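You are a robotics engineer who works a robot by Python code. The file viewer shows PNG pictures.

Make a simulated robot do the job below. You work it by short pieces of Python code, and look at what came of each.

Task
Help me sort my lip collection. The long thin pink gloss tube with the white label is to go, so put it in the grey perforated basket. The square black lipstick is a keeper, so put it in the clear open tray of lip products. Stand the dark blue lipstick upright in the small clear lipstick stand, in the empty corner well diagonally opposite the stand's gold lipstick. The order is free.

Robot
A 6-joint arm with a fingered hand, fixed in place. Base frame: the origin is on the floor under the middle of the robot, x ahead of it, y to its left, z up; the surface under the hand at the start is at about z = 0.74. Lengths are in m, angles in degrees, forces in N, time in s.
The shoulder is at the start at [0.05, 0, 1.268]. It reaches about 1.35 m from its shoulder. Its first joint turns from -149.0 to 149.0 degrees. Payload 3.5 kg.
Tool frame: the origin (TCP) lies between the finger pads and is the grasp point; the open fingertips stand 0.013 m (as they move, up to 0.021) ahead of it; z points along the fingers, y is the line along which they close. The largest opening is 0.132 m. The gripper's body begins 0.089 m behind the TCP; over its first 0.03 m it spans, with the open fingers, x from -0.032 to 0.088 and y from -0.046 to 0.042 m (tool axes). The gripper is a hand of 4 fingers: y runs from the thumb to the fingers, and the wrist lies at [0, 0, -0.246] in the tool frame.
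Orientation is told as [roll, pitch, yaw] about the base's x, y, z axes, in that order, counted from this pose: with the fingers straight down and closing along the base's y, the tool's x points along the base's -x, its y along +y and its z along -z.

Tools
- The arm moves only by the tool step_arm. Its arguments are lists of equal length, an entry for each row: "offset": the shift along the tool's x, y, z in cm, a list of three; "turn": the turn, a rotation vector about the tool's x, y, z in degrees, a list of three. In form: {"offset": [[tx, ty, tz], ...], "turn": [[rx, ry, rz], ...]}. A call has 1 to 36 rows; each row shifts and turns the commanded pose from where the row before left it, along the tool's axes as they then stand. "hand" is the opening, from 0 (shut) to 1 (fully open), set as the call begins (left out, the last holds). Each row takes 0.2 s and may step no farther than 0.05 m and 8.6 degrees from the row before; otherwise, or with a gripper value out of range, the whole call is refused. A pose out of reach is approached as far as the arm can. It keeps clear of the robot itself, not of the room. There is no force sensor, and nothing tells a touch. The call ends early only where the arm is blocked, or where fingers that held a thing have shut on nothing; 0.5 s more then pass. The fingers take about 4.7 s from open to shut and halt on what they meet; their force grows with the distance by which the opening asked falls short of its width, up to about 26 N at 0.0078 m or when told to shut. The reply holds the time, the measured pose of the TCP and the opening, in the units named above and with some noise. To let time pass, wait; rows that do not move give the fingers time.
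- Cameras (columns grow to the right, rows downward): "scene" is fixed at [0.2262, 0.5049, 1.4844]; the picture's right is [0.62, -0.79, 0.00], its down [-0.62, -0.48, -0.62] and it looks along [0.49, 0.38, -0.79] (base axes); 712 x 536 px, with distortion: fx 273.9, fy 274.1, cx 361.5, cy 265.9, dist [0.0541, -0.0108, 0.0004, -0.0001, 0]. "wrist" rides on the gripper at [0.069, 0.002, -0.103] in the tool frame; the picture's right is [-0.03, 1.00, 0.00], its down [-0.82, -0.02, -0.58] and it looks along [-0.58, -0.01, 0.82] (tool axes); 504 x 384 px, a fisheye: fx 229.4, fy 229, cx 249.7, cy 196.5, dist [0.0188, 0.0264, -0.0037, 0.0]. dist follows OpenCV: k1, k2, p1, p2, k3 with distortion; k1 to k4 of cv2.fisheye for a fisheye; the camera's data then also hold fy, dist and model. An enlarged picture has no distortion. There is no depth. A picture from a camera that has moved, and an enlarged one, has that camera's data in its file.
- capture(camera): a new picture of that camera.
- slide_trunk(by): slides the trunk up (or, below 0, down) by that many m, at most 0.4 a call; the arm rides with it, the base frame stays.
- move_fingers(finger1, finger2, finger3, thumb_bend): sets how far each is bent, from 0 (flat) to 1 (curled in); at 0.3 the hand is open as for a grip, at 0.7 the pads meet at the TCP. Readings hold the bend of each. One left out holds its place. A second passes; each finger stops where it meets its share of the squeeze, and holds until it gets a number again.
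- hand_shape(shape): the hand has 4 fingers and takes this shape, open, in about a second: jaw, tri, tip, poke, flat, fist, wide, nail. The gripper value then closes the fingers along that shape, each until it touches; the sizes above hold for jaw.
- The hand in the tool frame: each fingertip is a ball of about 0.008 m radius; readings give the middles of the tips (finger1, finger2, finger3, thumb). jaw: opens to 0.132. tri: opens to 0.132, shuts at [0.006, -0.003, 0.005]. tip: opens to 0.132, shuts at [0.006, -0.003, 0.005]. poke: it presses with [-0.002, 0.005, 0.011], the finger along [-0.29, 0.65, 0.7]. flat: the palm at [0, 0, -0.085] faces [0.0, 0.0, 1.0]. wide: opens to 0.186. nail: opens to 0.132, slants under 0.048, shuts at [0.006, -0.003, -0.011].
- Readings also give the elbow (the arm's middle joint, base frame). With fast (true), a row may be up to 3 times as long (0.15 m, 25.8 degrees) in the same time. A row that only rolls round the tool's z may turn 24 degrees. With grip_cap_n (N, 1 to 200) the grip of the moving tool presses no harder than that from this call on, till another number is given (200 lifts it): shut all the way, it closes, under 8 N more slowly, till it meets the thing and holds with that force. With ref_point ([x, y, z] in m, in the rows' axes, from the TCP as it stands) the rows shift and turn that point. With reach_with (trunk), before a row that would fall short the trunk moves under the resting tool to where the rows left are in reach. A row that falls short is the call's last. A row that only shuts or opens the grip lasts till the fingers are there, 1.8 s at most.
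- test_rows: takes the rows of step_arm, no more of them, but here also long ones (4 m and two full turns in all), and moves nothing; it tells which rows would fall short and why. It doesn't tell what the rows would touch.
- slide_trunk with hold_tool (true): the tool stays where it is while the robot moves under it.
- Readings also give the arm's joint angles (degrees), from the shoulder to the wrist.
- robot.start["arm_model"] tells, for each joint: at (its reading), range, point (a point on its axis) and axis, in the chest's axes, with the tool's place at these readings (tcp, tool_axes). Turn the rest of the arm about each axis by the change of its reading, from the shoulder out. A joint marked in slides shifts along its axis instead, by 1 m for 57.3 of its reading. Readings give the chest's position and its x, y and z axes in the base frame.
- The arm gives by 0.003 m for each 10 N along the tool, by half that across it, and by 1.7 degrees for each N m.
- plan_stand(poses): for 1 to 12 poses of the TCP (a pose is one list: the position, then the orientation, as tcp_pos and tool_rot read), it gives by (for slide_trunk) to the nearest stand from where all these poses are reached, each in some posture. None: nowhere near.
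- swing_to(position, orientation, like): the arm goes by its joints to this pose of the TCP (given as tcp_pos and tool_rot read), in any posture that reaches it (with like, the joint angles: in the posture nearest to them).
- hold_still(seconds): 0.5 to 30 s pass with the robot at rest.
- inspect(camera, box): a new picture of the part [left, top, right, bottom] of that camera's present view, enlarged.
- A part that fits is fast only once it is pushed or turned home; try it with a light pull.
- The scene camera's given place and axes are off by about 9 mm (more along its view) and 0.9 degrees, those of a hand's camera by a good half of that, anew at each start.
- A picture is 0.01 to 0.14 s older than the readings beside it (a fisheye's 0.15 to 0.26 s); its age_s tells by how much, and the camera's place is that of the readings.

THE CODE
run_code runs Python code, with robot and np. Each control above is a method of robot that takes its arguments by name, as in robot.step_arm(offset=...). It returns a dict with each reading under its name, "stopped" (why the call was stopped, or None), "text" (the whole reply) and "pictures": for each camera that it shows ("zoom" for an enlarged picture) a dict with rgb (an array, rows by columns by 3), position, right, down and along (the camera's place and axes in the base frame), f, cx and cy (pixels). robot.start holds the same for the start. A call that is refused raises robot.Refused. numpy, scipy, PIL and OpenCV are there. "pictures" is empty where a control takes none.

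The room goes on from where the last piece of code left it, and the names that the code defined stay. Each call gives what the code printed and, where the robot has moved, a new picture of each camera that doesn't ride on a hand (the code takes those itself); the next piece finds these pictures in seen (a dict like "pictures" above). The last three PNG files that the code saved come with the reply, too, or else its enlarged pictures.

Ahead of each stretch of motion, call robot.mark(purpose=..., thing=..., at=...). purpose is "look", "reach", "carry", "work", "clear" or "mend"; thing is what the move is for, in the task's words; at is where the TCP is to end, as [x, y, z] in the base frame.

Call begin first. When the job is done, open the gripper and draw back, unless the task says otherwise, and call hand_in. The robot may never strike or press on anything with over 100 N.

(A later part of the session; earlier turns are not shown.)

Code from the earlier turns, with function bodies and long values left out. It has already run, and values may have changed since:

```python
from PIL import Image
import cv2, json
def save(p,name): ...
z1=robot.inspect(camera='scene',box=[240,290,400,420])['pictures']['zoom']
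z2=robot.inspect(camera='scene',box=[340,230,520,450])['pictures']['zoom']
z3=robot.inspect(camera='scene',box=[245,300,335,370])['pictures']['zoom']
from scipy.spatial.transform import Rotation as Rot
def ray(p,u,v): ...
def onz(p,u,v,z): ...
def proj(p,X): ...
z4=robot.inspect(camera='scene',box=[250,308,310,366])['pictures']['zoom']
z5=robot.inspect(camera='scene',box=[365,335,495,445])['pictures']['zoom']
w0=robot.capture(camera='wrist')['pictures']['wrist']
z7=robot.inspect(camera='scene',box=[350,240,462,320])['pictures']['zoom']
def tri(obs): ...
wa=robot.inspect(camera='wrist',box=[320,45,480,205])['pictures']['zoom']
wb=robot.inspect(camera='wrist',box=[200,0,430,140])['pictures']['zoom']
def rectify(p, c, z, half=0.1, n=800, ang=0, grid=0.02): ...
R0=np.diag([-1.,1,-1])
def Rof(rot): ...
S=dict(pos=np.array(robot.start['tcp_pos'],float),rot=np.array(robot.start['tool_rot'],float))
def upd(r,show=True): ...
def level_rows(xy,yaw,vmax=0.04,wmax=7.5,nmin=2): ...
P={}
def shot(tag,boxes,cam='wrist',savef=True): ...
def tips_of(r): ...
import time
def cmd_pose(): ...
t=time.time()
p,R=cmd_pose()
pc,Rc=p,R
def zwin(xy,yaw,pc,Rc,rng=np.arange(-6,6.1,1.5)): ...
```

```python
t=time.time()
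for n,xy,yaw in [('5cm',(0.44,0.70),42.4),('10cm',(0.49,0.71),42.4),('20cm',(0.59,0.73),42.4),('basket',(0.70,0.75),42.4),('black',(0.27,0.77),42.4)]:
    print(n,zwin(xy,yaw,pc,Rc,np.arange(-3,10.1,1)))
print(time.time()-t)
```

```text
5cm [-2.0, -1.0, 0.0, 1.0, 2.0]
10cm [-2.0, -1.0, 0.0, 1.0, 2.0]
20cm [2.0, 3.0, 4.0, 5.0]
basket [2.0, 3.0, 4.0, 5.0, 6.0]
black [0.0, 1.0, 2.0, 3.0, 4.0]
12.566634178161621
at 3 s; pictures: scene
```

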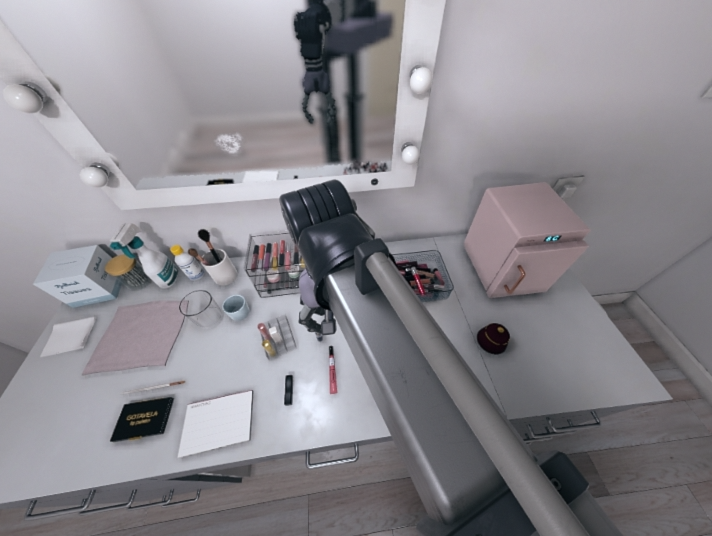

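```python
def overlay_tips(p,scale=2):
    im=cv2.resize(np.asarray(p['rgb']).astype(np.uint8),None,fx=scale,fy=scale,interpolation=cv2.INTER_CUBIC)
    im=(255*(im/255.)**0.6).astype(np.uint8)
    R=Rof(p['rot'])
    for t in p['tips']:
        X=p['tcp']+R@t;d=X-p['position'];L=np.linalg.norm(d);d/=L
        a=np.cross(d,[0,0,1.]);a/=np.linalg.norm(a);b=np.cross(d,a)
        for th in np.linspace(0,2*np.pi,40):
            uv=proj(p,X+0.008*(a*np.cos(th)+b*np.sin(th)))
            cv2.circle(im,tuple(np.round((uv+.5)*scale-.5).astype(int)),1,(0,255,0),-1)
    return im
c=shot('c',[[160,130,330,245]],savef=False)
Image.fromarray(overlay_tips(c[0])).save('c0.png')
w0['tcp']=np.array(robot.start['tcp_pos']);w0['rot']=np.array(robot.start['tool_rot']);w0['tips']=np.array(robot.start['fingertips'])
Image.fromarray(overlay_tips(w0)).save('w0o.png')
p=c[0];R=Rof(p['rot']);print(R.T@(p['position']-p['tcp']),R.T@p['right'],R.T@p['down'],R.T@p['along'],p['f'])
p=w0;R=Rof(p['rot']);print(R.T@(p['position']-p['tcp']),R.T@p['right'],R.T@p['down'],R.T@p['along'])
```

```text
[ 0.068   0.0002 -0.1019] [-0.0225  0.9997 -0.    ] [-0.8156 -0.0184 -0.5785] [-0.5783 -0.0131  0.8156] 632.7
[ 0.0693  0.0024 -0.1024] [-0.026   0.9997 -0.0009] [-0.8156 -0.0217 -0.5781] [-0.5779 -0.0143  0.8159]
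at 3 s; pictures: c0.png, w0o.png
```

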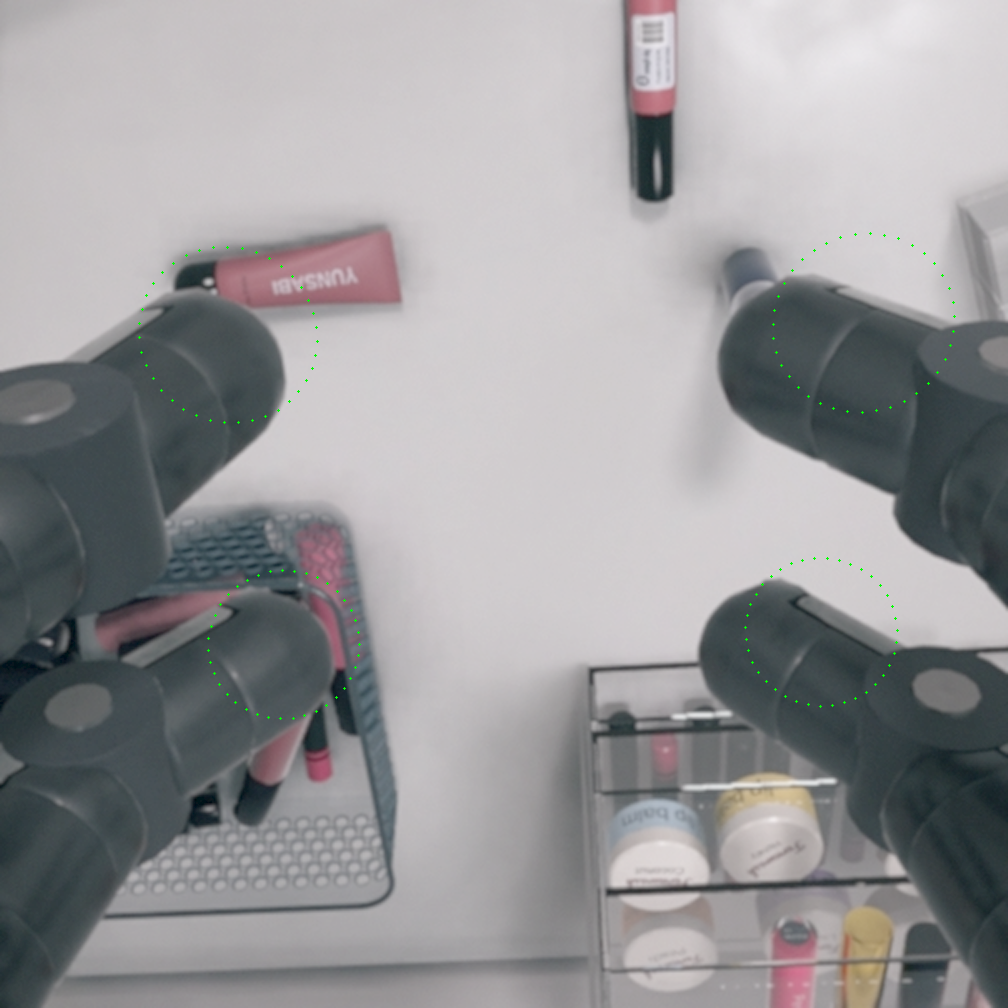

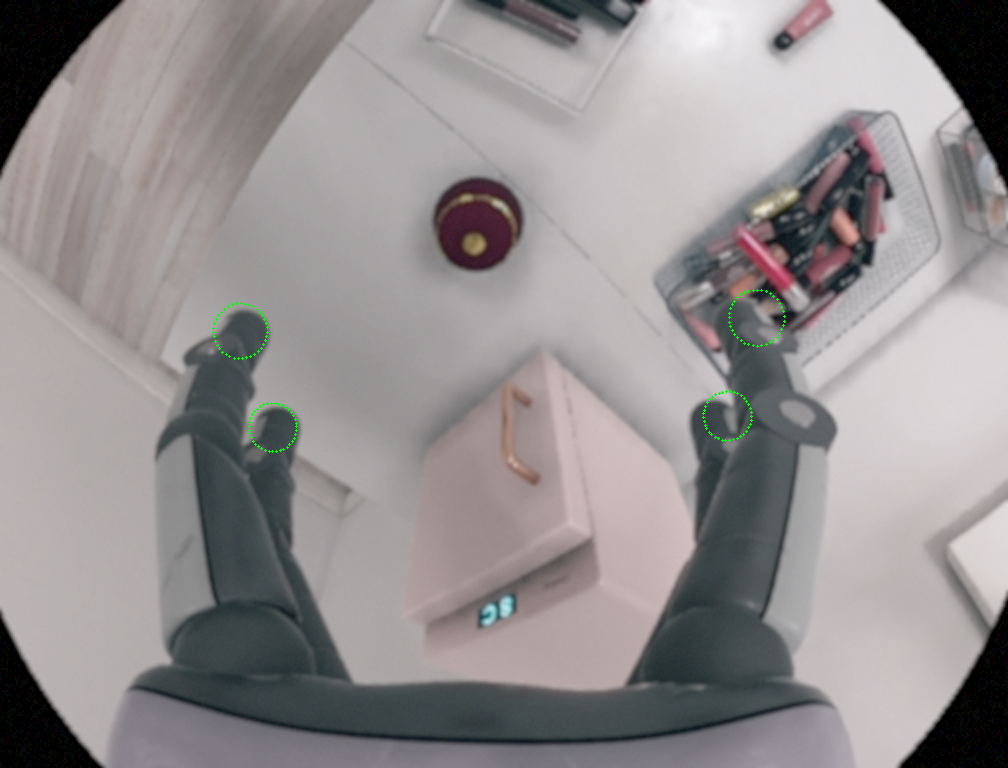

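```python
from scipy.optimize import least_squares
from scipy.ndimage import map_coordinates,gaussian_filter
def fit_ball(p,c,r,a0,a1,n=30,w=9):
    g=gaussian_filter(np.asarray(p['rgb']).astype(float).mean(2),0.7);pts=[]
    for a in np.radians(np.linspace(a0,a1,n)):
        rr=np.arange(r-w,r+w,0.25);u=c[0]+rr*np.cos(a);v=c[1]+rr*np.sin(a)
        s=map_coordinates(g,[v,u],order=1);d=np.gradient(gaussian_filter(s,2));k=np.argmax(d)
        pts.append((u[k],v[k]))
    pts=np.array(pts);D=np.c_[(pts[:,0]-p['cx'])/p['f'],(pts[:,1]-p['cy'])/p['f'],np.ones(n)];D/=np.linalg.norm(D,axis=1)[:,None]
    return D,pts
p=c[0]
arcs={3:((102.5,185),40,-45,60),0:((399,178),40,130,215),2:((133.5,329.5),33.5,-20,60),1:((383,325),33.5,165,255)}
edge={k:fit_ball(p,*v) for k,v in arcs.items()}
im=cv2.resize(np.asarray(p['rgb']).astype(np.uint8),None,fx=2,fy=2,interpolation=cv2.INTER_CUBIC);im=(255*(im/255.)**0.6).astype(np.uint8)
for k,(D,pts) in edge.items():
    for q in pts: cv2.circle(im,tuple(np.round(q*2+.5).astype(int)),1,(255,0,0),-1)
    n=np.linalg.lstsq(D,np.ones(len(D)),rcond=None)[0];ca=1/np.linalg.norm(n);n*=ca
    print(k,p['cx']+p['f']*n[0]/n[2],p['cy']+p['f']*n[1]/n[2],np.arccos(ca),0.008/np.sin(np.arccos(ca)))
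Image.fromarray(im).save('c0.png')
_=shot('d',[[130,0,215,90],[70,40,160,135]])
```

```text
3 101.31325440918451 187.708294996039 0.06049238625423346 0.13232873894603958
0 398.16270194959543 180.44864304622945 0.06015426102707761 0.13307164969543706
2 155.05055385516982 338.7628437164329 0.024951458324936567 0.32065581323816333
1 383.1402395317647 326.81897400930666 0.0526807771776202 0.15192831198839488
at 3 s; pictures: c0.png, d0.png, d1.png
```

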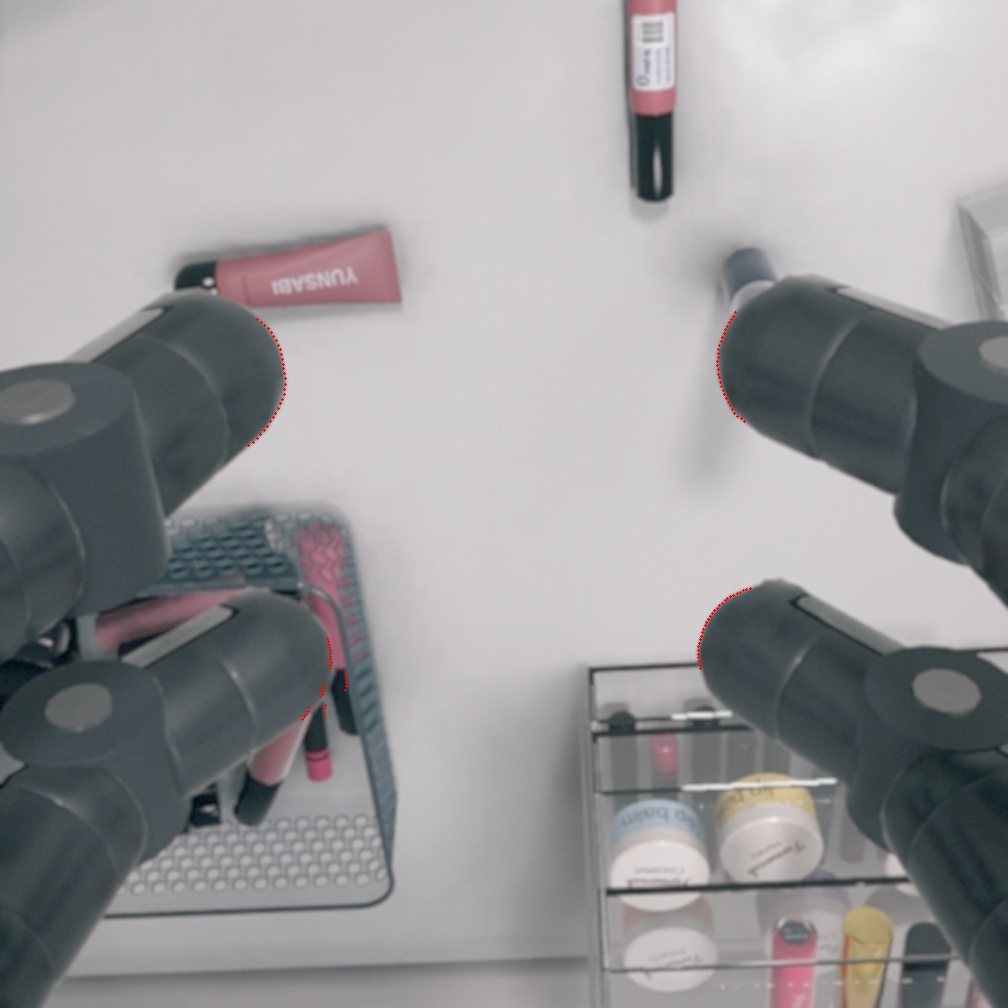

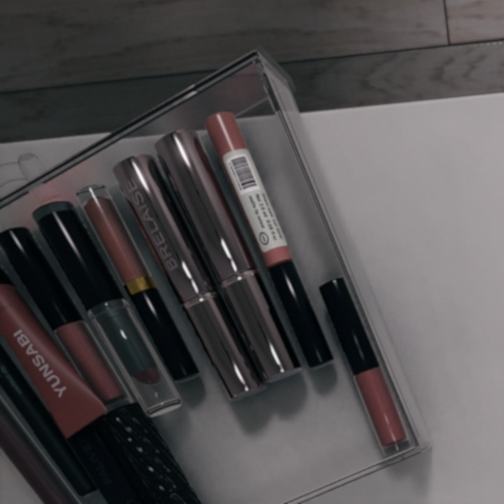

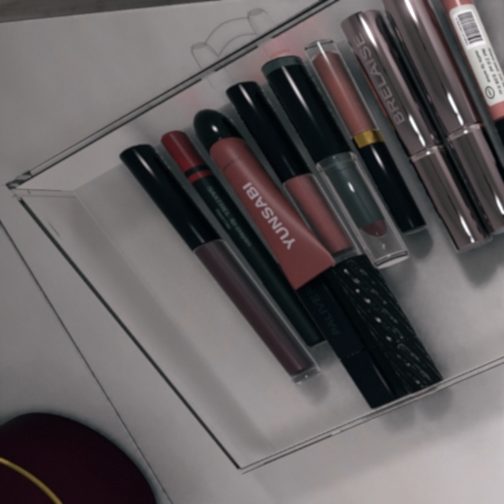

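```python
for n,p in dict(z1=z1,z2=z2,z3=z3,z4=z4,z5=z5,z7=z7).items(): p['cam']='scene';P[n]=p
for n,p in dict(w0=w0,wa=wa,wb=wb).items():
    p['cam']='wrist';p['tcp']=np.array(robot.start['tcp_pos']);p['rot']=np.array(robot.start['tool_rot']);p['tips']=np.array(robot.start['fingertips']);P[n]=p
Mt=np.array([0.069,0.002,-0.1028]);MR=Rot.from_matrix(np.array([[-0.0255,0.9997,-0.0005],[-0.8156,-0.021,-0.5782],[-0.578,-0.0142,0.8158]]).T).as_matrix()
def camR(p): return Rot.from_matrix(np.array([p['right'],p['down'],p['along']]).T).as_matrix()
def cdir(p,u,v):
    o,d=ray(p,u,v);return camR(p).T@d
def station(p):
    Ra=camR(p)@MR.T;pa=p['position']-Ra@Mt
    Rb=Rof(p['rot']);R=Rot.from_matrix([Ra,Rb]).mean().as_matrix()
    return (pa+p['tcp'])/2,R
def skey(p): return tuple(np.round(p['tcp'],4))
F=dict(yunA=[('z1',523,214),('wb',441,74),('c0',194,115)],yunB=[('z1',518,181),('wb',450,107),('c0',201,151)],
 trBR=[('z5',467,47),('wb',150,301),('d1',242,471)],trFR=[('z5',622,281),('wb',25,216),('d1',8,185)],
 trBL=[('z5',66,226),('d0',429,447)],trFL=[('z5',179,514),('d0',257,49)],
 tyA=[('z5',351,243),('wb',166,96),('d1',334,264)],tyB=[('z5',390,217),('wb',154,138),('d1',296,288)],
 glA=[('z1',396,434),('b2',111,141)],glB=[('z1',428,431),('b2',60,145)],
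 bkA=[('z1',212,355),('b2',383,287)],bkB=[('z1',207,474),('b2',417,84)],
 gold=[('z4',220,324),('b0',325,256)],pink=[('z4',177,165),('b0',341,396)],white=[('z4',287,207),('b0',248,352)],
 stFRb=[('z4',513,376),('b0',45,207)],stFLb=[('z4',258,486),('b0',264,128)],
 bell=[('z2',531,246),('wb',71,413),('b1',229,470)],redcap=[('z7',402,192),('wb',331,449)])
TIPS=[('c0',[0.018,-0.0291,0.005],101.3,187.7),('c0',[0.018,0.0291,0.005],398.2,180.4),('c0',[-0.018,0.0291,0.005],383.1,326.8),('c0',[-0.018,-0.0291,0.005],132.8,331),
      ('w0',[0.018,-0.074,0.005],121.5,167),('w0',[0.018,0.074,0.005],371,162),('w0',[-0.018,0.074,0.005],356.5,211),('w0',[-0.018,-0.074,0.005],138,214.5)]
CAL={}
def BA(show=True):
    keys=sorted({skey(P[o[0]]) for f in F.values() for o in f if P[o[0]]['cam']=='wrist'})
    st={}
    for n,p in P.items():
        if p['cam']=='wrist': st[skey(p)]=station(p)
    names=list(F)
    X0=np.array([tri([(P[n],u,v) for n,u,v in F[k]])[0] for k in names])
    obs=[(i,P[n],cdir(P[n],u,v)) for i,k in enumerate(names) for n,u,v in F[k]]
    tobs=[(np.array(t),P[n],cdir(P[n],u,v)) for n,t,u,v in TIPS]
    nk=len(keys);Rs0=camR(z1)
    def cams(x):
        mt=Mt+MR@x[0:3];mR=MR@Rot.from_rotvec(x[3:6]).as_matrix()
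        C={'scene':(z1['position']+Rs0@x[6:9],Rs0@Rot.from_rotvec(x[9:12]).as_matrix())};T={}
        for j,k in enumerate(keys):
            p,R=st[k];p=p+x[12+6*j:15+6*j];R=Rot.from_rotvec(x[15+6*j:18+6*j]).as_matrix()@R
            C[k]=(p+R@mt,R@mR);T[k]=(p,R)
        return mt,mR,C,T
    def err(o,R,X,d,f):
        e=R.T@(X-o);e/=np.linalg.norm(e);return (e-d)/np.hypot(1.2/f,0.0003)
    def res(x):
        mt,mR,C,T=cams(x);X=x[12+6*nk:].reshape(-1,3)
        r=[x[0:3]/[.003,.003,.007],x[3:6]/np.radians(.4),x[6:9]/[.006,.006,.012],x[9:12]/np.radians(.7),x[12:12+6*nk]/np.tile([.0006]*3+[np.radians(.1)]*3,nk)]
        for i,p,d in obs: r.append(err(*C['scene' if p['cam']=='scene' else skey(p)],X[i],d,p['f']))
        for t,p,d in tobs: r.append(err(mt,mR,t,d,min(p['f'],500)))
        return np.concatenate(r)
    s=least_squares(res,np.r_[np.zeros(12+6*nk),X0.ravel()],loss='soft_l1',f_scale=2,x_scale=0.001)
    mt,mR,C,T=cams(s.x);X=s.x[12+6*nk:].reshape(-1,3);sd=np.sqrt(np.diag(np.linalg.pinv(s.jac.T@s.jac)))
    CAL.update(mt=mt,mR=mR,C=C,T=T,X=dict(zip(names,X)))
    if show:
        print('mount',s.x[:3],np.degrees(s.x[3:6]),'scene',s.x[6:9],np.degrees(s.x[9:12]))
        rr=np.linalg.norm(s.fun[12+6*nk:].reshape(-1,3),axis=1)
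        for i,k in enumerate(names): print(k,X[i],'sd',sd[12+6*nk+3*i:][:3],np.round([rr[j] for j,o in enumerate(obs) if o[0]==i],1))
        print('tips',np.round(rr[len(obs):],1))
def Q(n):
    p=dict(P[n])
    if p['cam']=='scene': o,R=CAL['C']['scene']
    elif skey(p) in CAL['C']: o,R=CAL['C'][skey(p)]
    else:
        t,Rt=station(p);o,R=t+Rt@CAL['mt'],Rt@CAL['mR']
    p.update(position=o,right=R[:,0],down=R[:,1],along=R[:,2]);return p
BA()
```

```text
mount [ 0.0029 -0.0017 -0.0058] [ 0.2271 -0.0987 -0.2227] scene [ 0.0028 -0.001   0.0051] [ 0.257  -0.4122  0.6117]
yunA [0.4721 0.7072 0.7487] sd [0.0021 0.0019 0.0035] [0.7 0.3 0.6]
yunB [0.4885 0.7248 0.7482] sd [0.0022 0.002  0.0035] [0.2 0.3 0.2]
trBR [0.6063 0.5017 0.7719] sd [0.002  0.0014 0.003 ] [0.6 1.2 0.1]
trFR [0.5442 0.3898 0.7717] sd [0.0017 0.0014 0.0033] [0.2 1.  0.9]
trBL [0.4012 0.6194 0.7641] sd [0.002  0.0016 0.0064] [3.1 3. ]
trFL [0.3356 0.505  0.7673] sd [0.0014 0.0016 0.0039] [2.1 2.3]
tyA [0.4833 0.5019 0.7645] sd [0.0016 0.0014 0.0029] [0.7 0.1 0.8]
tyB [0.5042 0.493  0.7675] sd [0.0016 0.0014 0.0029] [0.8 1.  0.5]
glA [0.3185 0.6843 0.7445] sd [0.0014 0.0018 0.0056] [0.1 0.1]
glB [0.332  0.6708 0.7414] sd [0.0014 0.0018 0.0056] [0.2 0.2]
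bkA [0.2821 0.8004 0.7566] sd [0.0016 0.0032 0.0066] [0.3 0.2]
bkB [0.2346 0.7543 0.7536] sd [0.0017 0.0024 0.0052] [0.1 0.1]
gold [0.3007 0.8788 0.8118] sd [0.0015 0.0035 0.0045] [0.4 0.4]
pink [0.3234 0.9213 0.8188] sd [0.0016 0.0039 0.0046] [0.2 0.2]
white [0.3348 0.8908 0.8111] sd [0.0016 0.0039 0.005 ] [0.7 0.7]
stFRb [0.3507 0.8356 0.7413] sd [0.0018 0.0046 0.0089] [0.2 0.2]
stFLb [0.2824 0.871  0.7406] sd [0.0017 0.004  0.0064] [0.4 0.5]
bell [0.6965 0.4223 0.8122] sd [0.0027 0.0015 0.0046] [0.7 0.4 0.5]
redcap [0.7459 0.7098 0.7983] sd [0.0034 0.0023 0.0039] [0.1 0.3]
tips [0.1 1.3 1.1 2.6 0.9 1.  0.1 0.2]
at 3 s; pictures: none, as the robot has not moved
```

```python
def yaw_of(R): return Rot.from_matrix(R@R0.T).as_euler('xyz',degrees=True)[2]
def rows_from(poses,pc,Rc):
    off=[];tr=[];p,R=pc,Rc
    for q,Rq in poses:
        off.append((R.T@(q-p)*100).tolist());tr.append(Rot.from_matrix(R.T@Rq).as_rotvec(degrees=True).tolist());p,R=q,Rq
    return dict(offset=off,turn=tr)
def ok_rows(poses,pc,Rc): return robot.test_rows(**rows_from(poses,pc,Rc))['text'].startswith('every')
def plan_level(xy,yaw,via=None,vmax=0.04,wmax=7.5,nmin=2,rel=False):
    pc,Rc=cmd_pose();y0=yaw_of(Rc)
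    p1=np.array([xy[0],xy[1],pc[2]])
    if rel: p1[:2]+=pc[:2];yaw=yaw+y0
    pm=(pc+p1)/2 if via is None else np.array([via[0],via[1],pc[2]])
    L=np.linalg.norm(pm-pc)+np.linalg.norm(p1-pm)
    n=int(max(nmin,np.ceil(1.5*L/vmax),np.ceil(1.5*abs(yaw-y0)/wmax)))
    t=np.linspace(0,1,n+1)[1:];s=3*t**2-2*t**3
    poses=[];dz=0
    for si in s:
        q=(1-si)**2*pc+2*si*(1-si)*pm+si**2*p1;R=Rof([0,0,y0+(yaw-y0)*si])
        good=[d for d in dz+np.arange(-3,3.1,1)/1000 if ok_rows(poses+[(q+[0,0,d],R)],pc,Rc)]
        if not good: print('no window at',q);good=[dz]
        dz=float(np.mean(good));poses.append((q+[0,0,dz],R))
    print('n',n,'dz',np.round([(q[2]-pc[2])*1000 for q,_ in poses],1),ok_rows(poses,pc,Rc))
    return rows_from(poses,pc,Rc)
q=Q('b2')
cap=onz(q,89,456,0.747);mid=onz(q,88,306,0.752);tail=onz(q,85.5,143,0.744)
print(cap,mid,tail,np.degrees(np.arctan2(*(cap-tail)[[1,0]])))
d=(cap-tail)/np.linalg.norm(cap-tail);G=(cap+tail)/2+0.006*d;print(G)
gy=np.degrees(np.arctan2(d[1],d[0]))
rows=plan_level(G[:2],gy)
robot.mark(purpose='reach',thing='long thin pink gloss tube',at=[float(G[0]),float(G[1]),0.755])
upd(robot.step_arm(**rows))
upd(robot.slide_trunk(by=float(0.815-S['pos'][2])))
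_=shot('e',[None,[190,20,310,200],[270,130,400,260]])
```

```text
[0.4112 0.7623 0.747 ] [0.3652 0.7167 0.752 ] [0.3252 0.6775 0.744 ] 44.60005035065755
[0.3725 0.7241 0.7456]
n 2 dz [0. 1.] True
clock: 4.1
tcp_pos: [0.3741, 0.7227, 1.022]
tool_rot: [-0.3, 0.1, 44.6]
grip_width: 0.043
shape: jaw
bend: [0.57, 0.57, 0.57, 0.57]
fingertips: [[0.0182, 0.0289, 0.0045], [-0.0183, 0.0292, 0.0054], [-0.018, -0.0288, 0.0045], [0.0179, -0.0291, 0.0054]]
joint angles: [-66.0, 0.0, 8.9, 9.0, -0.2, -90.2, -68.7]
elbow: [0.3331, 0.6308, 1.2661]
joints allow a turn about the tool's z of: [240.0, -100.0]
trunk travel left (down, up): [-0.933, 0.037]
chest position: [-0.0004, 0.0002, 1.2672]
chest axes: [[1.0, -0.0001, 0.0001], [0.0001, 1.0, -0.0002], [-0.0001, 0.0002, 1.0]]
clock: 6.8
tcp_pos: [0.3728, 0.723, 0.8149]
tool_rot: [-0.2, 0.1, 44.6]
grip_width: 0.043
shape: jaw
bend: [0.57, 0.57, 0.57, 0.57]
fingertips: [[0.0182, 0.0289, 0.0045], [-0.0183, 0.0292, 0.0054], [-0.018, -0.0288, 0.0045], [0.0179, -0.0291, 0.0054]]
joint angles: [-65.9, 0.0, 8.9, 9.0, -0.1, -90.1, -68.7]
elbow: [0.332, 0.6323, 1.0634]
trunk travel left (down, up): [-0.726, 0.244]
chest position: [-0.001, 0.0013, 1.06]
chest axes: [[1.0, 0.0, 0.0], [0.0, 1.0, 0.0], [0.0, 0.0, 1.0]]
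at 7 s; pictures: scene, e0.png, e1.png, e2.png
```

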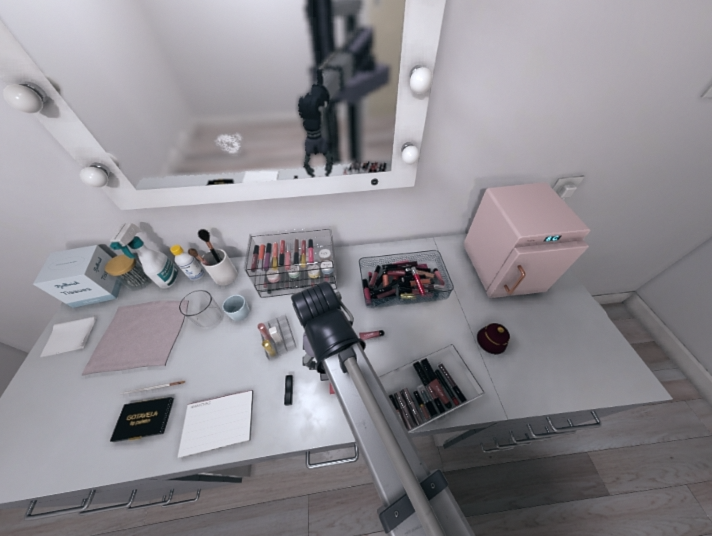

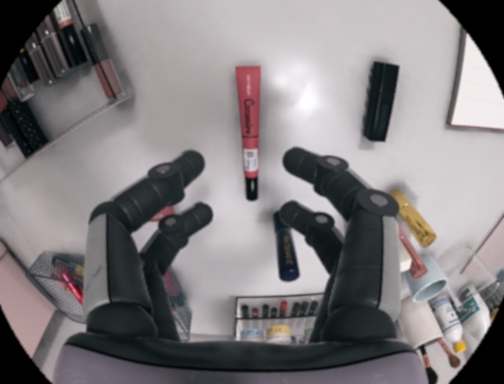

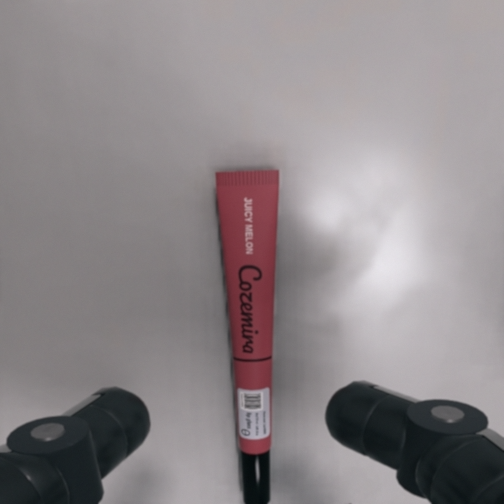

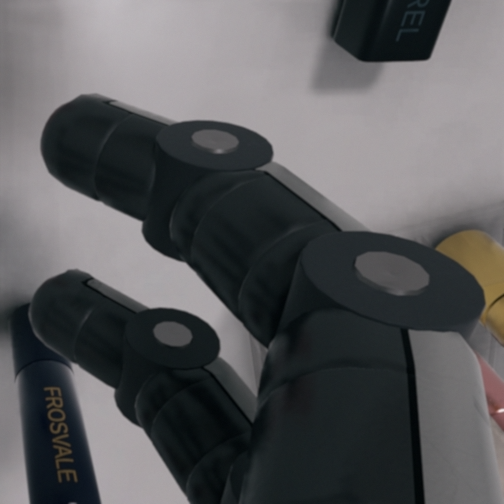

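```python
_=shot('f',[[345,50,415,150],[255,200,320,290],[70,20,150,120]])
```

```text
at 7 s; pictures: f0.png, f1.png, f2.png
```

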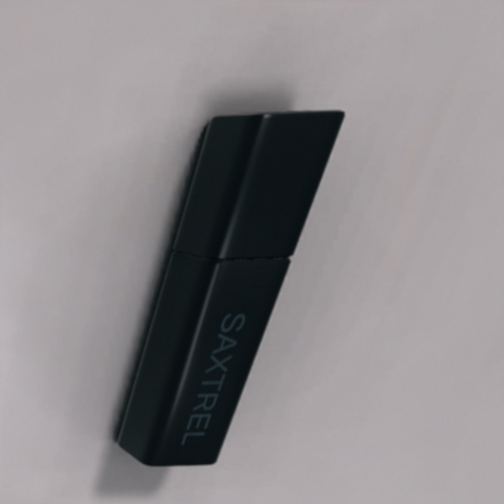

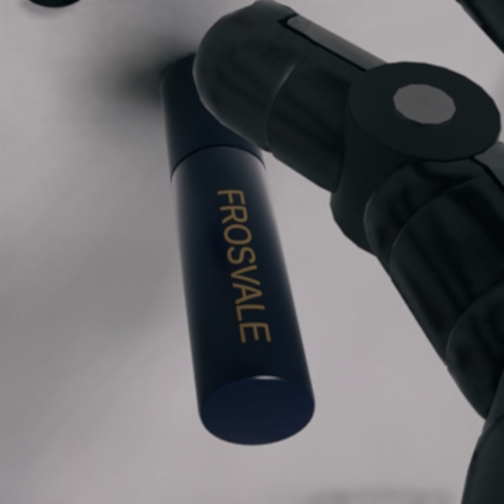

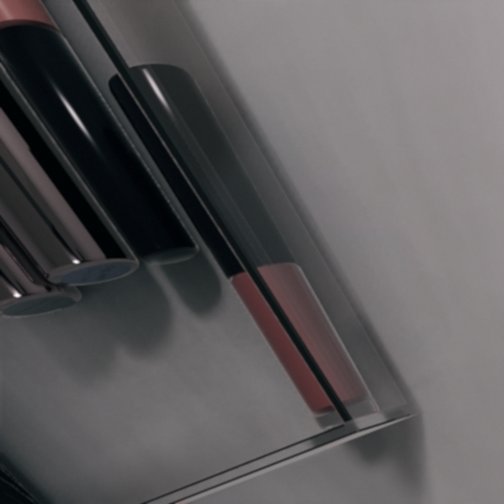

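```python
F['glA'].append(('e1',279,170));F['glB'].append(('e1',216,172))
F['bkA'].append(('f0',215,463));F['bkB'].append(('f0',344,111))
F['bkLowNear']=[('f0',210,118),('b2',357,90)]
F['bkLowFar']=[('f0',117,441),('b2',330,282)]
F['glline']=[('e1',253,359),('b2',88,306),('z1',405.5,333.5)]
F['gllabel']=[('e1',269,388),('b2',102,332)]
F['blueTop']=[('z3',556,205),('f1',257,410)]
F['trBL']=[('d0',429,447),('f2',414,413)]
BA()
q=Q('f0')
for z in (0.738,0.740,0.742): print(z,onz(q,210,118,z),onz(q,117,441,z),onz(q,266,115,z+0.017),onz(q,344,111,z+0.017))
```

```text
mount [ 0.0029 -0.0021 -0.0058] [ 0.0695 -0.1009 -0.1752] scene [ 0.0076 -0.0016  0.0028] [ 0.2766 -0.7713  0.7223]
yunA [0.4728 0.7083 0.7468] sd [0.0015 0.0013 0.0033] [0.8 0.3 0.6]
yunB [0.4893 0.726  0.7463] sd [0.0016 0.0014 0.0033] [0.4 0.3 0.3]
trBR [0.6073 0.5018 0.7702] sd [0.0016 0.0011 0.0025] [0.6 1.2 0.1]
trFR [0.5452 0.3894 0.7697] sd [0.0015 0.0013 0.0026] [0.4 0.9 1. ]
trBL [0.4052 0.6183 0.731 ] sd [0.0013 0.0011 0.003 ] [0.1 0.1]
trFL [0.3359 0.5046 0.7639] sd [0.001  0.0012 0.0033] [1.6 1.8]
tyA [0.4841 0.5019 0.7624] sd [0.0013 0.001  0.0024] [0.6 0.3 0.7]
tyB [0.505  0.493  0.7654] sd [0.0013 0.0011 0.0024] [1.1 1.2 0.7]
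glA [0.3186 0.6857 0.7401] sd [0.0008 0.0009 0.0046] [0.2 0.2 0.1]
glB [0.3322 0.6722 0.7362] sd [0.0008 0.0008 0.0039] [0.1 0.3 0.2]
bkA [0.2813 0.8052 0.7466] sd [0.0009 0.0016 0.0024] [0.9 0.5 0.2]
bkB [0.2335 0.7572 0.7466] sd [0.0011 0.0012 0.0024] [0.4 0.6 0.2]
gold [0.3005 0.8822 0.8081] sd [0.0009 0.0026 0.0037] [0.5 0.5]
pink [0.3235 0.9255 0.815 ] sd [0.001  0.003  0.0038] [0.3 0.3]
white [0.335  0.8945 0.8072] sd [0.001  0.003  0.0042] [0.6 0.6]
stFRb [0.3514 0.8402 0.7336] sd [0.0012 0.0038 0.0079] [0.1 0.2]
stFLb [0.2819 0.8757 0.7342] sd [0.0011 0.0031 0.0053] [0.4 0.5]
bell [0.6977 0.4222 0.8107] sd [0.0025 0.0014 0.0042] [0.7 0.4 0.6]
redcap [0.7476 0.711  0.7968] sd [0.0031 0.002  0.0039] [0.1 0.4]
bkLowNear [0.2447 0.7463 0.7297] sd [0.0016 0.0017 0.0043] [0. 0.]
bkLowFar [0.2926 0.7928 0.7312] sd [0.001  0.002  0.0035] [0.1 0.1]
glline [0.3663 0.7199 0.7405] sd [0.0011 0.0013 0.0041] [0.3 0.4 0.8]
gllabel [0.3696 0.7311 0.7428] sd [0.0012 0.0013 0.0038] [0.3 0.3]
blueTop [0.4127 0.8095 0.8086] sd [0.001  0.0012 0.0013] [0.2 0.1]
tips [0.  1.3 1.3 2.6 0.9 1.  0.2 0.1]
0.738 [0.2479 0.7432 0.738 ] [0.2936 0.7885 0.738 ] [0.2473 0.7437 0.755 ] [0.2375 0.7532 0.755 ]
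0.74 [0.2486 0.7424 0.74  ] [0.2938 0.7873 0.74  ] [0.2481 0.7428 0.757 ] [0.2385 0.7523 0.757 ]
0.742 [0.2494 0.7417 0.742 ] [0.2941 0.7861 0.742 ] [0.249 0.742 0.759] [0.2395 0.7513 0.759 ]
at 7 s; pictures: none, as the robot has not moved
```

```python
robot.mark(purpose='reach',thing='long thin pink gloss tube',at=[0.373,0.723,0.748])
upd(robot.slide_trunk(by=float(0.752-S['pos'][2])))
_=shot('g',[None,[185,70,305,260],[380,70,470,190]])
```

```text
clock: 8.2
tcp_pos: [0.3734, 0.7229, 0.7533]
tool_rot: [0.0, 0.1, 44.7]
grip_width: 0.0453
shape: jaw
bend: [0.57, 0.57, 0.57, 0.56]
fingertips: [[0.0182, 0.0289, 0.0045], [-0.0183, 0.0292, 0.0054], [-0.018, -0.0288, 0.0045], [0.0175, -0.03, 0.0048]]
joint angles: [-65.9, 0.0, 8.9, 9.0, 0.0, -90.0, -68.7]
elbow: [0.3332, 0.6316, 1.0023]
trunk travel left (down, up): [-0.665, 0.305]
chest position: [-0.0005, -0.0006, 0.9989]
chest axes: [[1.0, 0.0, 0.0002], [0.0, 1.0, 0.0004], [-0.0002, -0.0004, 1.0]]
stopped: the arm was blocked; the commanded pose is now the measured one
at 8 s; pictures: scene, g0.png, g1.png, g2.png
```

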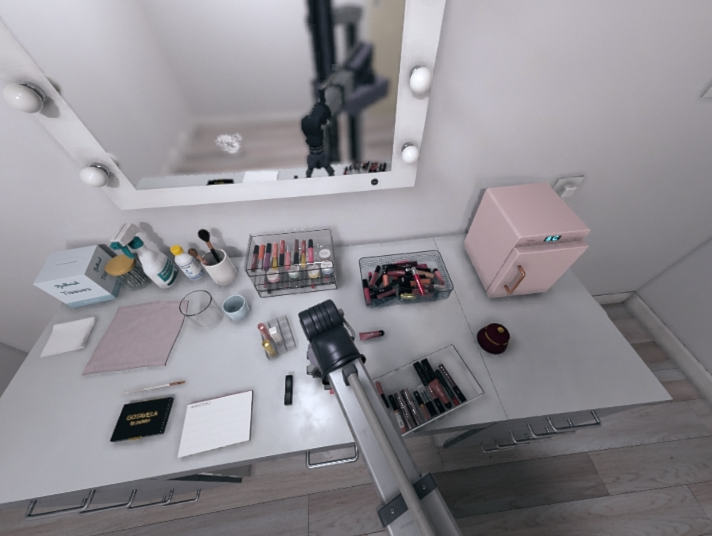

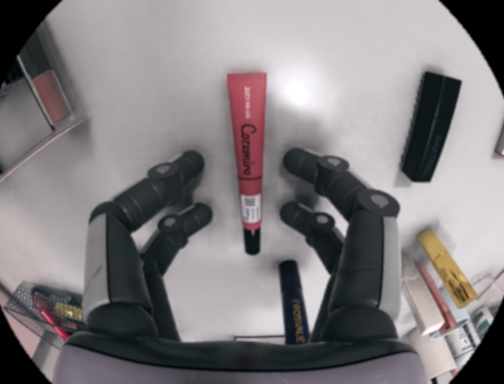

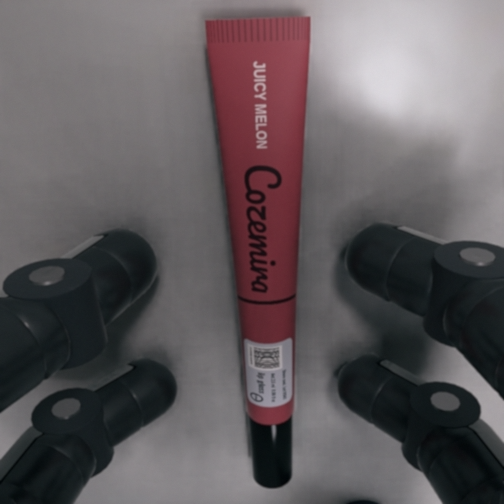

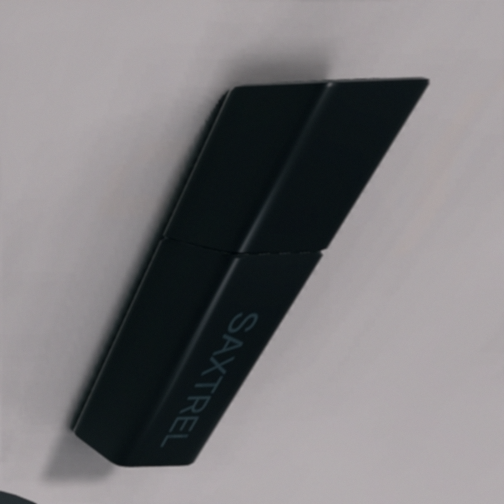

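```python
F['glA'].append(('g1',311,16));F['glB'].append(('g1',205,20))
F['bkA'].append(('g2',191,464));F['bkB'].append(('g2',430,78))
F['bkLowNear']=[('f0',210,118),('g2',230,89)]
F['bkLowFar']=[('f0',117,441),('g2',73,431)]
F['bkSeamTop']=[('f0',292,257),('g2',324,250),('b2',406,162)]
F['bkSeamLow']=[('f0',172,251),('g2',164,236)]
F['glline'].append(('g1',267,301));F['gllabel'].append(('g1',293,339))
del F['trBL']
BA()
for n in ('f0','g2','e1','g1','b2'):
    p=P[n];print(n,p['f'],p['cx'],p['cy'],p['position'],Rof(p['rot']).T@(p['position']-p['tcp']))
```

```text
mount [ 0.0024 -0.0022 -0.0059] [ 0.0163  0.0567 -0.1075] scene [ 0.0039 -0.0002  0.0044] [ 0.3988 -0.5524  0.6968]
yunA [0.4727 0.709  0.7473] sd [0.0014 0.0012 0.0033] [0.6 0.3 0.5]
yunB [0.4891 0.7267 0.7469] sd [0.0015 0.0013 0.0033] [0.2 0.2 0.1]
trBR [0.6073 0.5029 0.7698] sd [0.0016 0.0011 0.0024] [0.8 1.2 0.3]
trFR [0.5451 0.3906 0.7691] sd [0.0014 0.0012 0.0025] [0.4 0.8 1. ]
trFL [0.3358 0.5062 0.7656] sd [0.001  0.0011 0.0033] [1.8 2. ]
tyA [0.4839 0.5031 0.7625] sd [0.0012 0.0009 0.0023] [0.4 0.2 0.6]
tyB [0.5048 0.4942 0.7655] sd [0.0012 0.001  0.0023] [0.9 1.  0.7]
glA [0.3185 0.6859 0.7438] sd [0.0006 0.0007 0.0046] [0.3 0.3 0.2 0.2]
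glB [0.3322 0.6724 0.7421] sd [0.0006 0.0006 0.0034] [0.5 0.1 0.8 0.6]
bkA [0.2819 0.8032 0.7536] sd [0.0007 0.0012 0.0018] [0.7 0.5 0.5 0.3]
bkB [0.2348 0.7559 0.7536] sd [0.0008 0.0009 0.0018] [0.3 0.3 0.5 0.3]
gold [0.3007 0.8802 0.8124] sd [0.0008 0.0024 0.0035] [0.3 0.3]
pink [0.3234 0.9228 0.8196] sd [0.0009 0.0029 0.0036] [0.1 0.1]
white [0.3348 0.8922 0.8118] sd [0.0009 0.0028 0.004 ] [0.8 0.8]
stFRb [0.3507 0.837  0.7423] sd [0.0011 0.0035 0.0072] [0.2 0.3]
stFLb [0.2824 0.8727 0.7412] sd [0.0009 0.0028 0.005 ] [0.5 0.5]
bell [0.698  0.423  0.8098] sd [0.0024 0.0014 0.0041] [0.7 0.3 0.6]
redcap [0.7471 0.7114 0.7978] sd [0.003  0.0019 0.0039] [0.2 0.6]
bkLowNear [0.2466 0.7446 0.7386] sd [0.0013 0.0013 0.0028] [0.1 0.1]
bkLowFar [0.2932 0.7904 0.7392] sd [0.0007 0.0019 0.0026] [0.3 0.3]
glline [0.3653 0.7191 0.7484] sd [0.0008 0.0008 0.0022] [0.9 0.6 0.4 0.3]
gllabel [0.3685 0.7307 0.7492] sd [0.0008 0.0009 0.0021] [0.2 0.9 0.6]
blueTop [0.4116 0.8081 0.8135] sd [0.0009 0.0011 0.0017] [0.4 0.2]
bkSeamTop [0.251  0.7735 0.7528] sd [0.0009 0.0012 0.002 ] [0.6 0.3 0.6]
bkSeamLow [0.2632 0.7608 0.7392] sd [0.0011 0.0015 0.0027] [0.6 0.6]
tips [0.2 1.3 1.4 2.5 1.  1.  0.3 0. ]
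f0 745.1 -289.3 666.0 [0.3237 0.6759 0.9173] [ 0.0682  0.0006 -0.1023]
g2 558.6 -353.2 507.1 [0.3236 0.6763 0.8569] [ 0.0684  0.0019 -0.1035]
e1 511.9 251.0 495.8 [0.3237 0.6759 0.9173] [ 0.0682  0.0006 -0.1023]
g1 548.1 265.2 343.8 [0.3236 0.6763 0.8569] [ 0.0684  0.0019 -0.1035]
b2 842.2 9.6 696.3 [0.3401 0.6506 1.1245] [ 0.068   0.0002 -0.1019]
at 8 s; pictures: none, as the robot has not moved
```

```python
robot.mark(purpose='reach',thing='long thin pink gloss tube',at=[0.373,0.723,0.7545])
try:
    upd(robot.slide_trunk(by=0.0012))
except robot.Refused as e: print('refused',e)
upd(robot.step_arm(offset=[[0,0,0]],turn=[[0,0,0]],hand=0.0,grip_cap_n=8))
_=shot('h',[None,[185,70,305,260]])
```

```text
clock: 8.9
tcp_pos: [0.3732, 0.7231, 0.7538]
tool_rot: [-0.1, 0.1, 44.7]
grip_width: 0.0447
shape: jaw
bend: [0.57, 0.57, 0.57, 0.56]
fingertips: [[0.0182, 0.0289, 0.0045], [-0.0183, 0.0292, 0.0054], [-0.018, -0.0288, 0.0045], [0.0175, -0.03, 0.0048]]
joint angles: [-65.9, 0.0, 8.9, 9.0, -0.1, -90.0, -68.7]
elbow: [0.3321, 0.633, 1.0003]
trunk travel left (down, up): [-0.666, 0.304]
chest position: [-0.0005, -0.0006, 0.9994]
chest axes: [[1.0, 0.0, 0.0002], [0.0, 1.0, 0.0004], [-0.0002, -0.0004, 1.0]]
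clock: 11.2
tcp_pos: [0.373, 0.7229, 0.7534]
tool_rot: [-0.1, 0.1, 44.7]
grip_width: 0.0115
shape: jaw
bend: [0.67, 0.67, 0.68, 0.67]
fingertips: [[0.0181, 0.0142, 0.0039], [-0.0172, 0.013, 0.0048], [-0.0181, -0.0123, 0.0042], [0.0181, -0.012, 0.0052]]
joint angles: [-65.9, 0.0, 8.9, 9.0, -0.1, -90.1, -68.7]
elbow: [0.3321, 0.633, 1.0003]
joints allow a turn about the tool's z of: [240.0, -100.0]
trunk travel left (down, up): [-0.666, 0.304]
chest position: [-0.0004, -0.0003, 0.9993]
chest axes: [[1.0, 0.0, 0.0001], [0.0, 1.0, 0.0002], [-0.0001, -0.0002, 1.0]]
at 11 s; pictures: scene, h0.png, h1.png
```

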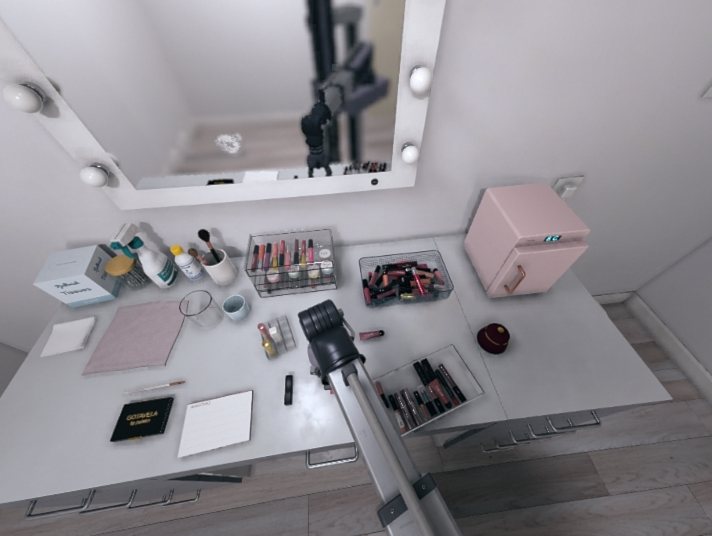

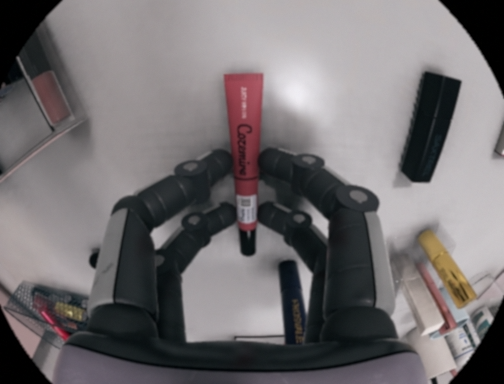

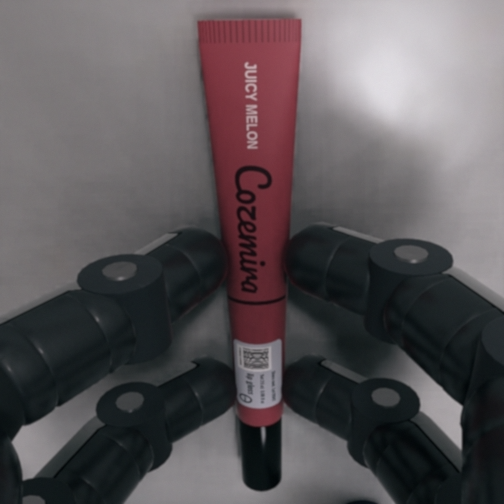

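```python
robot.mark(purpose='carry',thing='long thin pink gloss tube',at=[0.373,0.723,0.87])
upd(robot.slide_trunk(by=float(0.87-S['pos'][2])))
_=shot('i',[None,[185,70,305,260]])
im,fb=rectify(Q('z7'),(0.72,0.725),0.765,half=0.17,n=1020,ang=45)
Image.fromarray(im).save('bask.png')
for u,v in [(62,137),(560,80),(660,335),(97,397)]: print(onz(Q('z7'),u,v,0.795))
```

```text
clock: 12.5
tcp_pos: [0.3739, 0.7232, 0.8043]
tool_rot: [-0.2, 0.1, 44.7]
grip_width: 0.0
shape: jaw
bend: [0.7, 0.7, 0.71, 0.7]
fingertips: [[0.0182, 0.0069, 0.0047], [-0.0175, 0.0073, 0.0042], [-0.018, -0.0054, 0.0052], [0.0185, -0.0052, 0.0046]]
joint angles: [-65.9, 0.0, 8.9, 9.0, -0.1, -90.1, -68.7]
elbow: [0.3345, 0.6312, 1.053]
trunk travel left (down, up): [-0.718, 0.252]
chest position: [0.0001, 0.0018, 1.0508]
chest axes: [[1.0, 0.0, -0.0002], [0.0, 1.0, -0.0007], [0.0002, 0.0007, 1.0]]
stopped: the held thing left the tool; the commanded pose is now the measured one
[0.6754 0.8687 0.795 ]
[0.8625 0.6854 0.795 ]
[0.7484 0.573  0.795 ]
[0.5634 0.7609 0.795 ]
at 13 s; pictures: scene, i0.png, i1.png, bask.png
```

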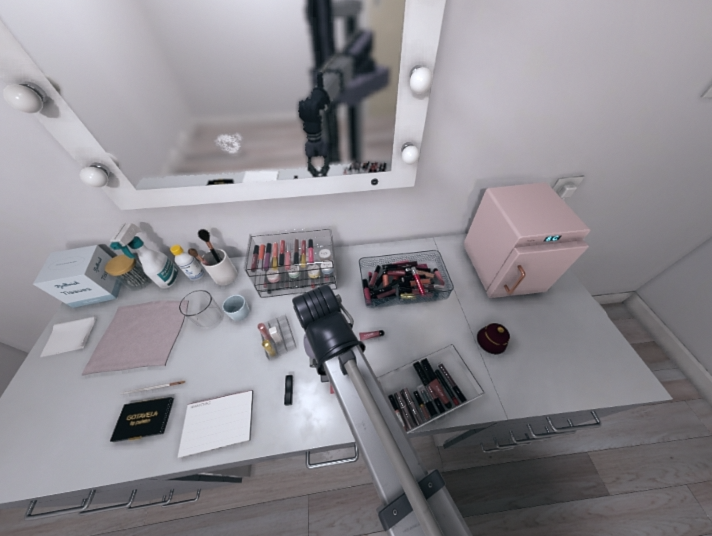

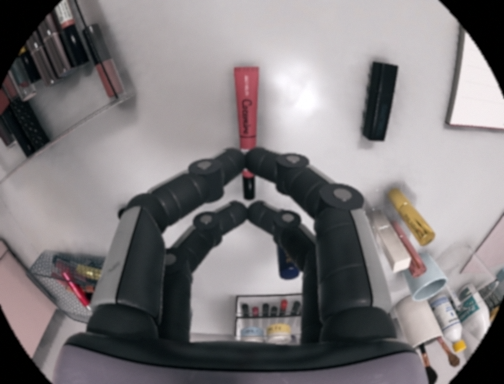

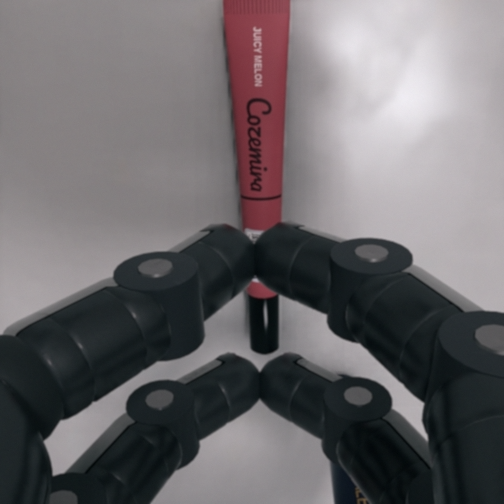

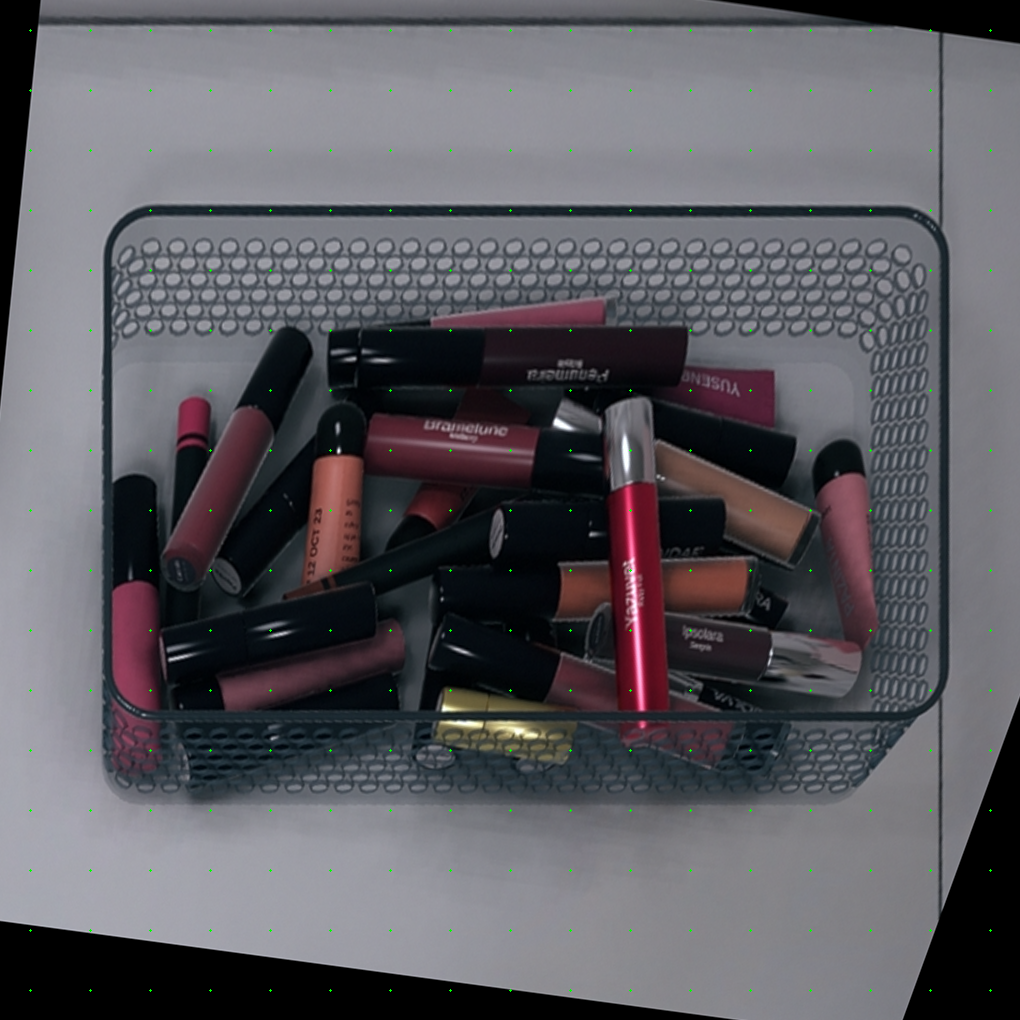

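```python
robot.mark(purpose='mend',thing='long thin pink gloss tube',at=[0.374,0.723,0.745])
upd(robot.hand_shape(shape='nail'))
_=shot('j',[None])
z=shot('js',[[270,280,380,400]],cam='scene')
```

```text
clock: 13.4
tcp_pos: [0.3741, 0.7231, 0.806]
tool_rot: [-0.2, 0.1, 44.7]
grip_width: 0.1249
shape: nail
bend: [0.32, 0.31, 0.32, 0.32]
fingertips: [[0.0176, 0.0714, 0.0064], [-0.0179, 0.0729, 0.0064], [-0.0169, -0.0711, 0.0076], [0.0185, -0.0714, 0.0074]]
joint angles: [-65.9, 0.0, 8.9, 9.0, -0.2, -90.1, -68.7]
elbow: [0.3308, 0.6316, 1.0515]
trunk travel left (down, up): [-0.718, 0.252]
chest position: [0.0001, -0.0001, 1.0529]
chest axes: [[1.0, 0.0, 0.0], [0.0, 1.0, 0.0], [0.0, 0.0, 1.0]]
at 14 s; pictures: scene, j0.png, js0.png
```

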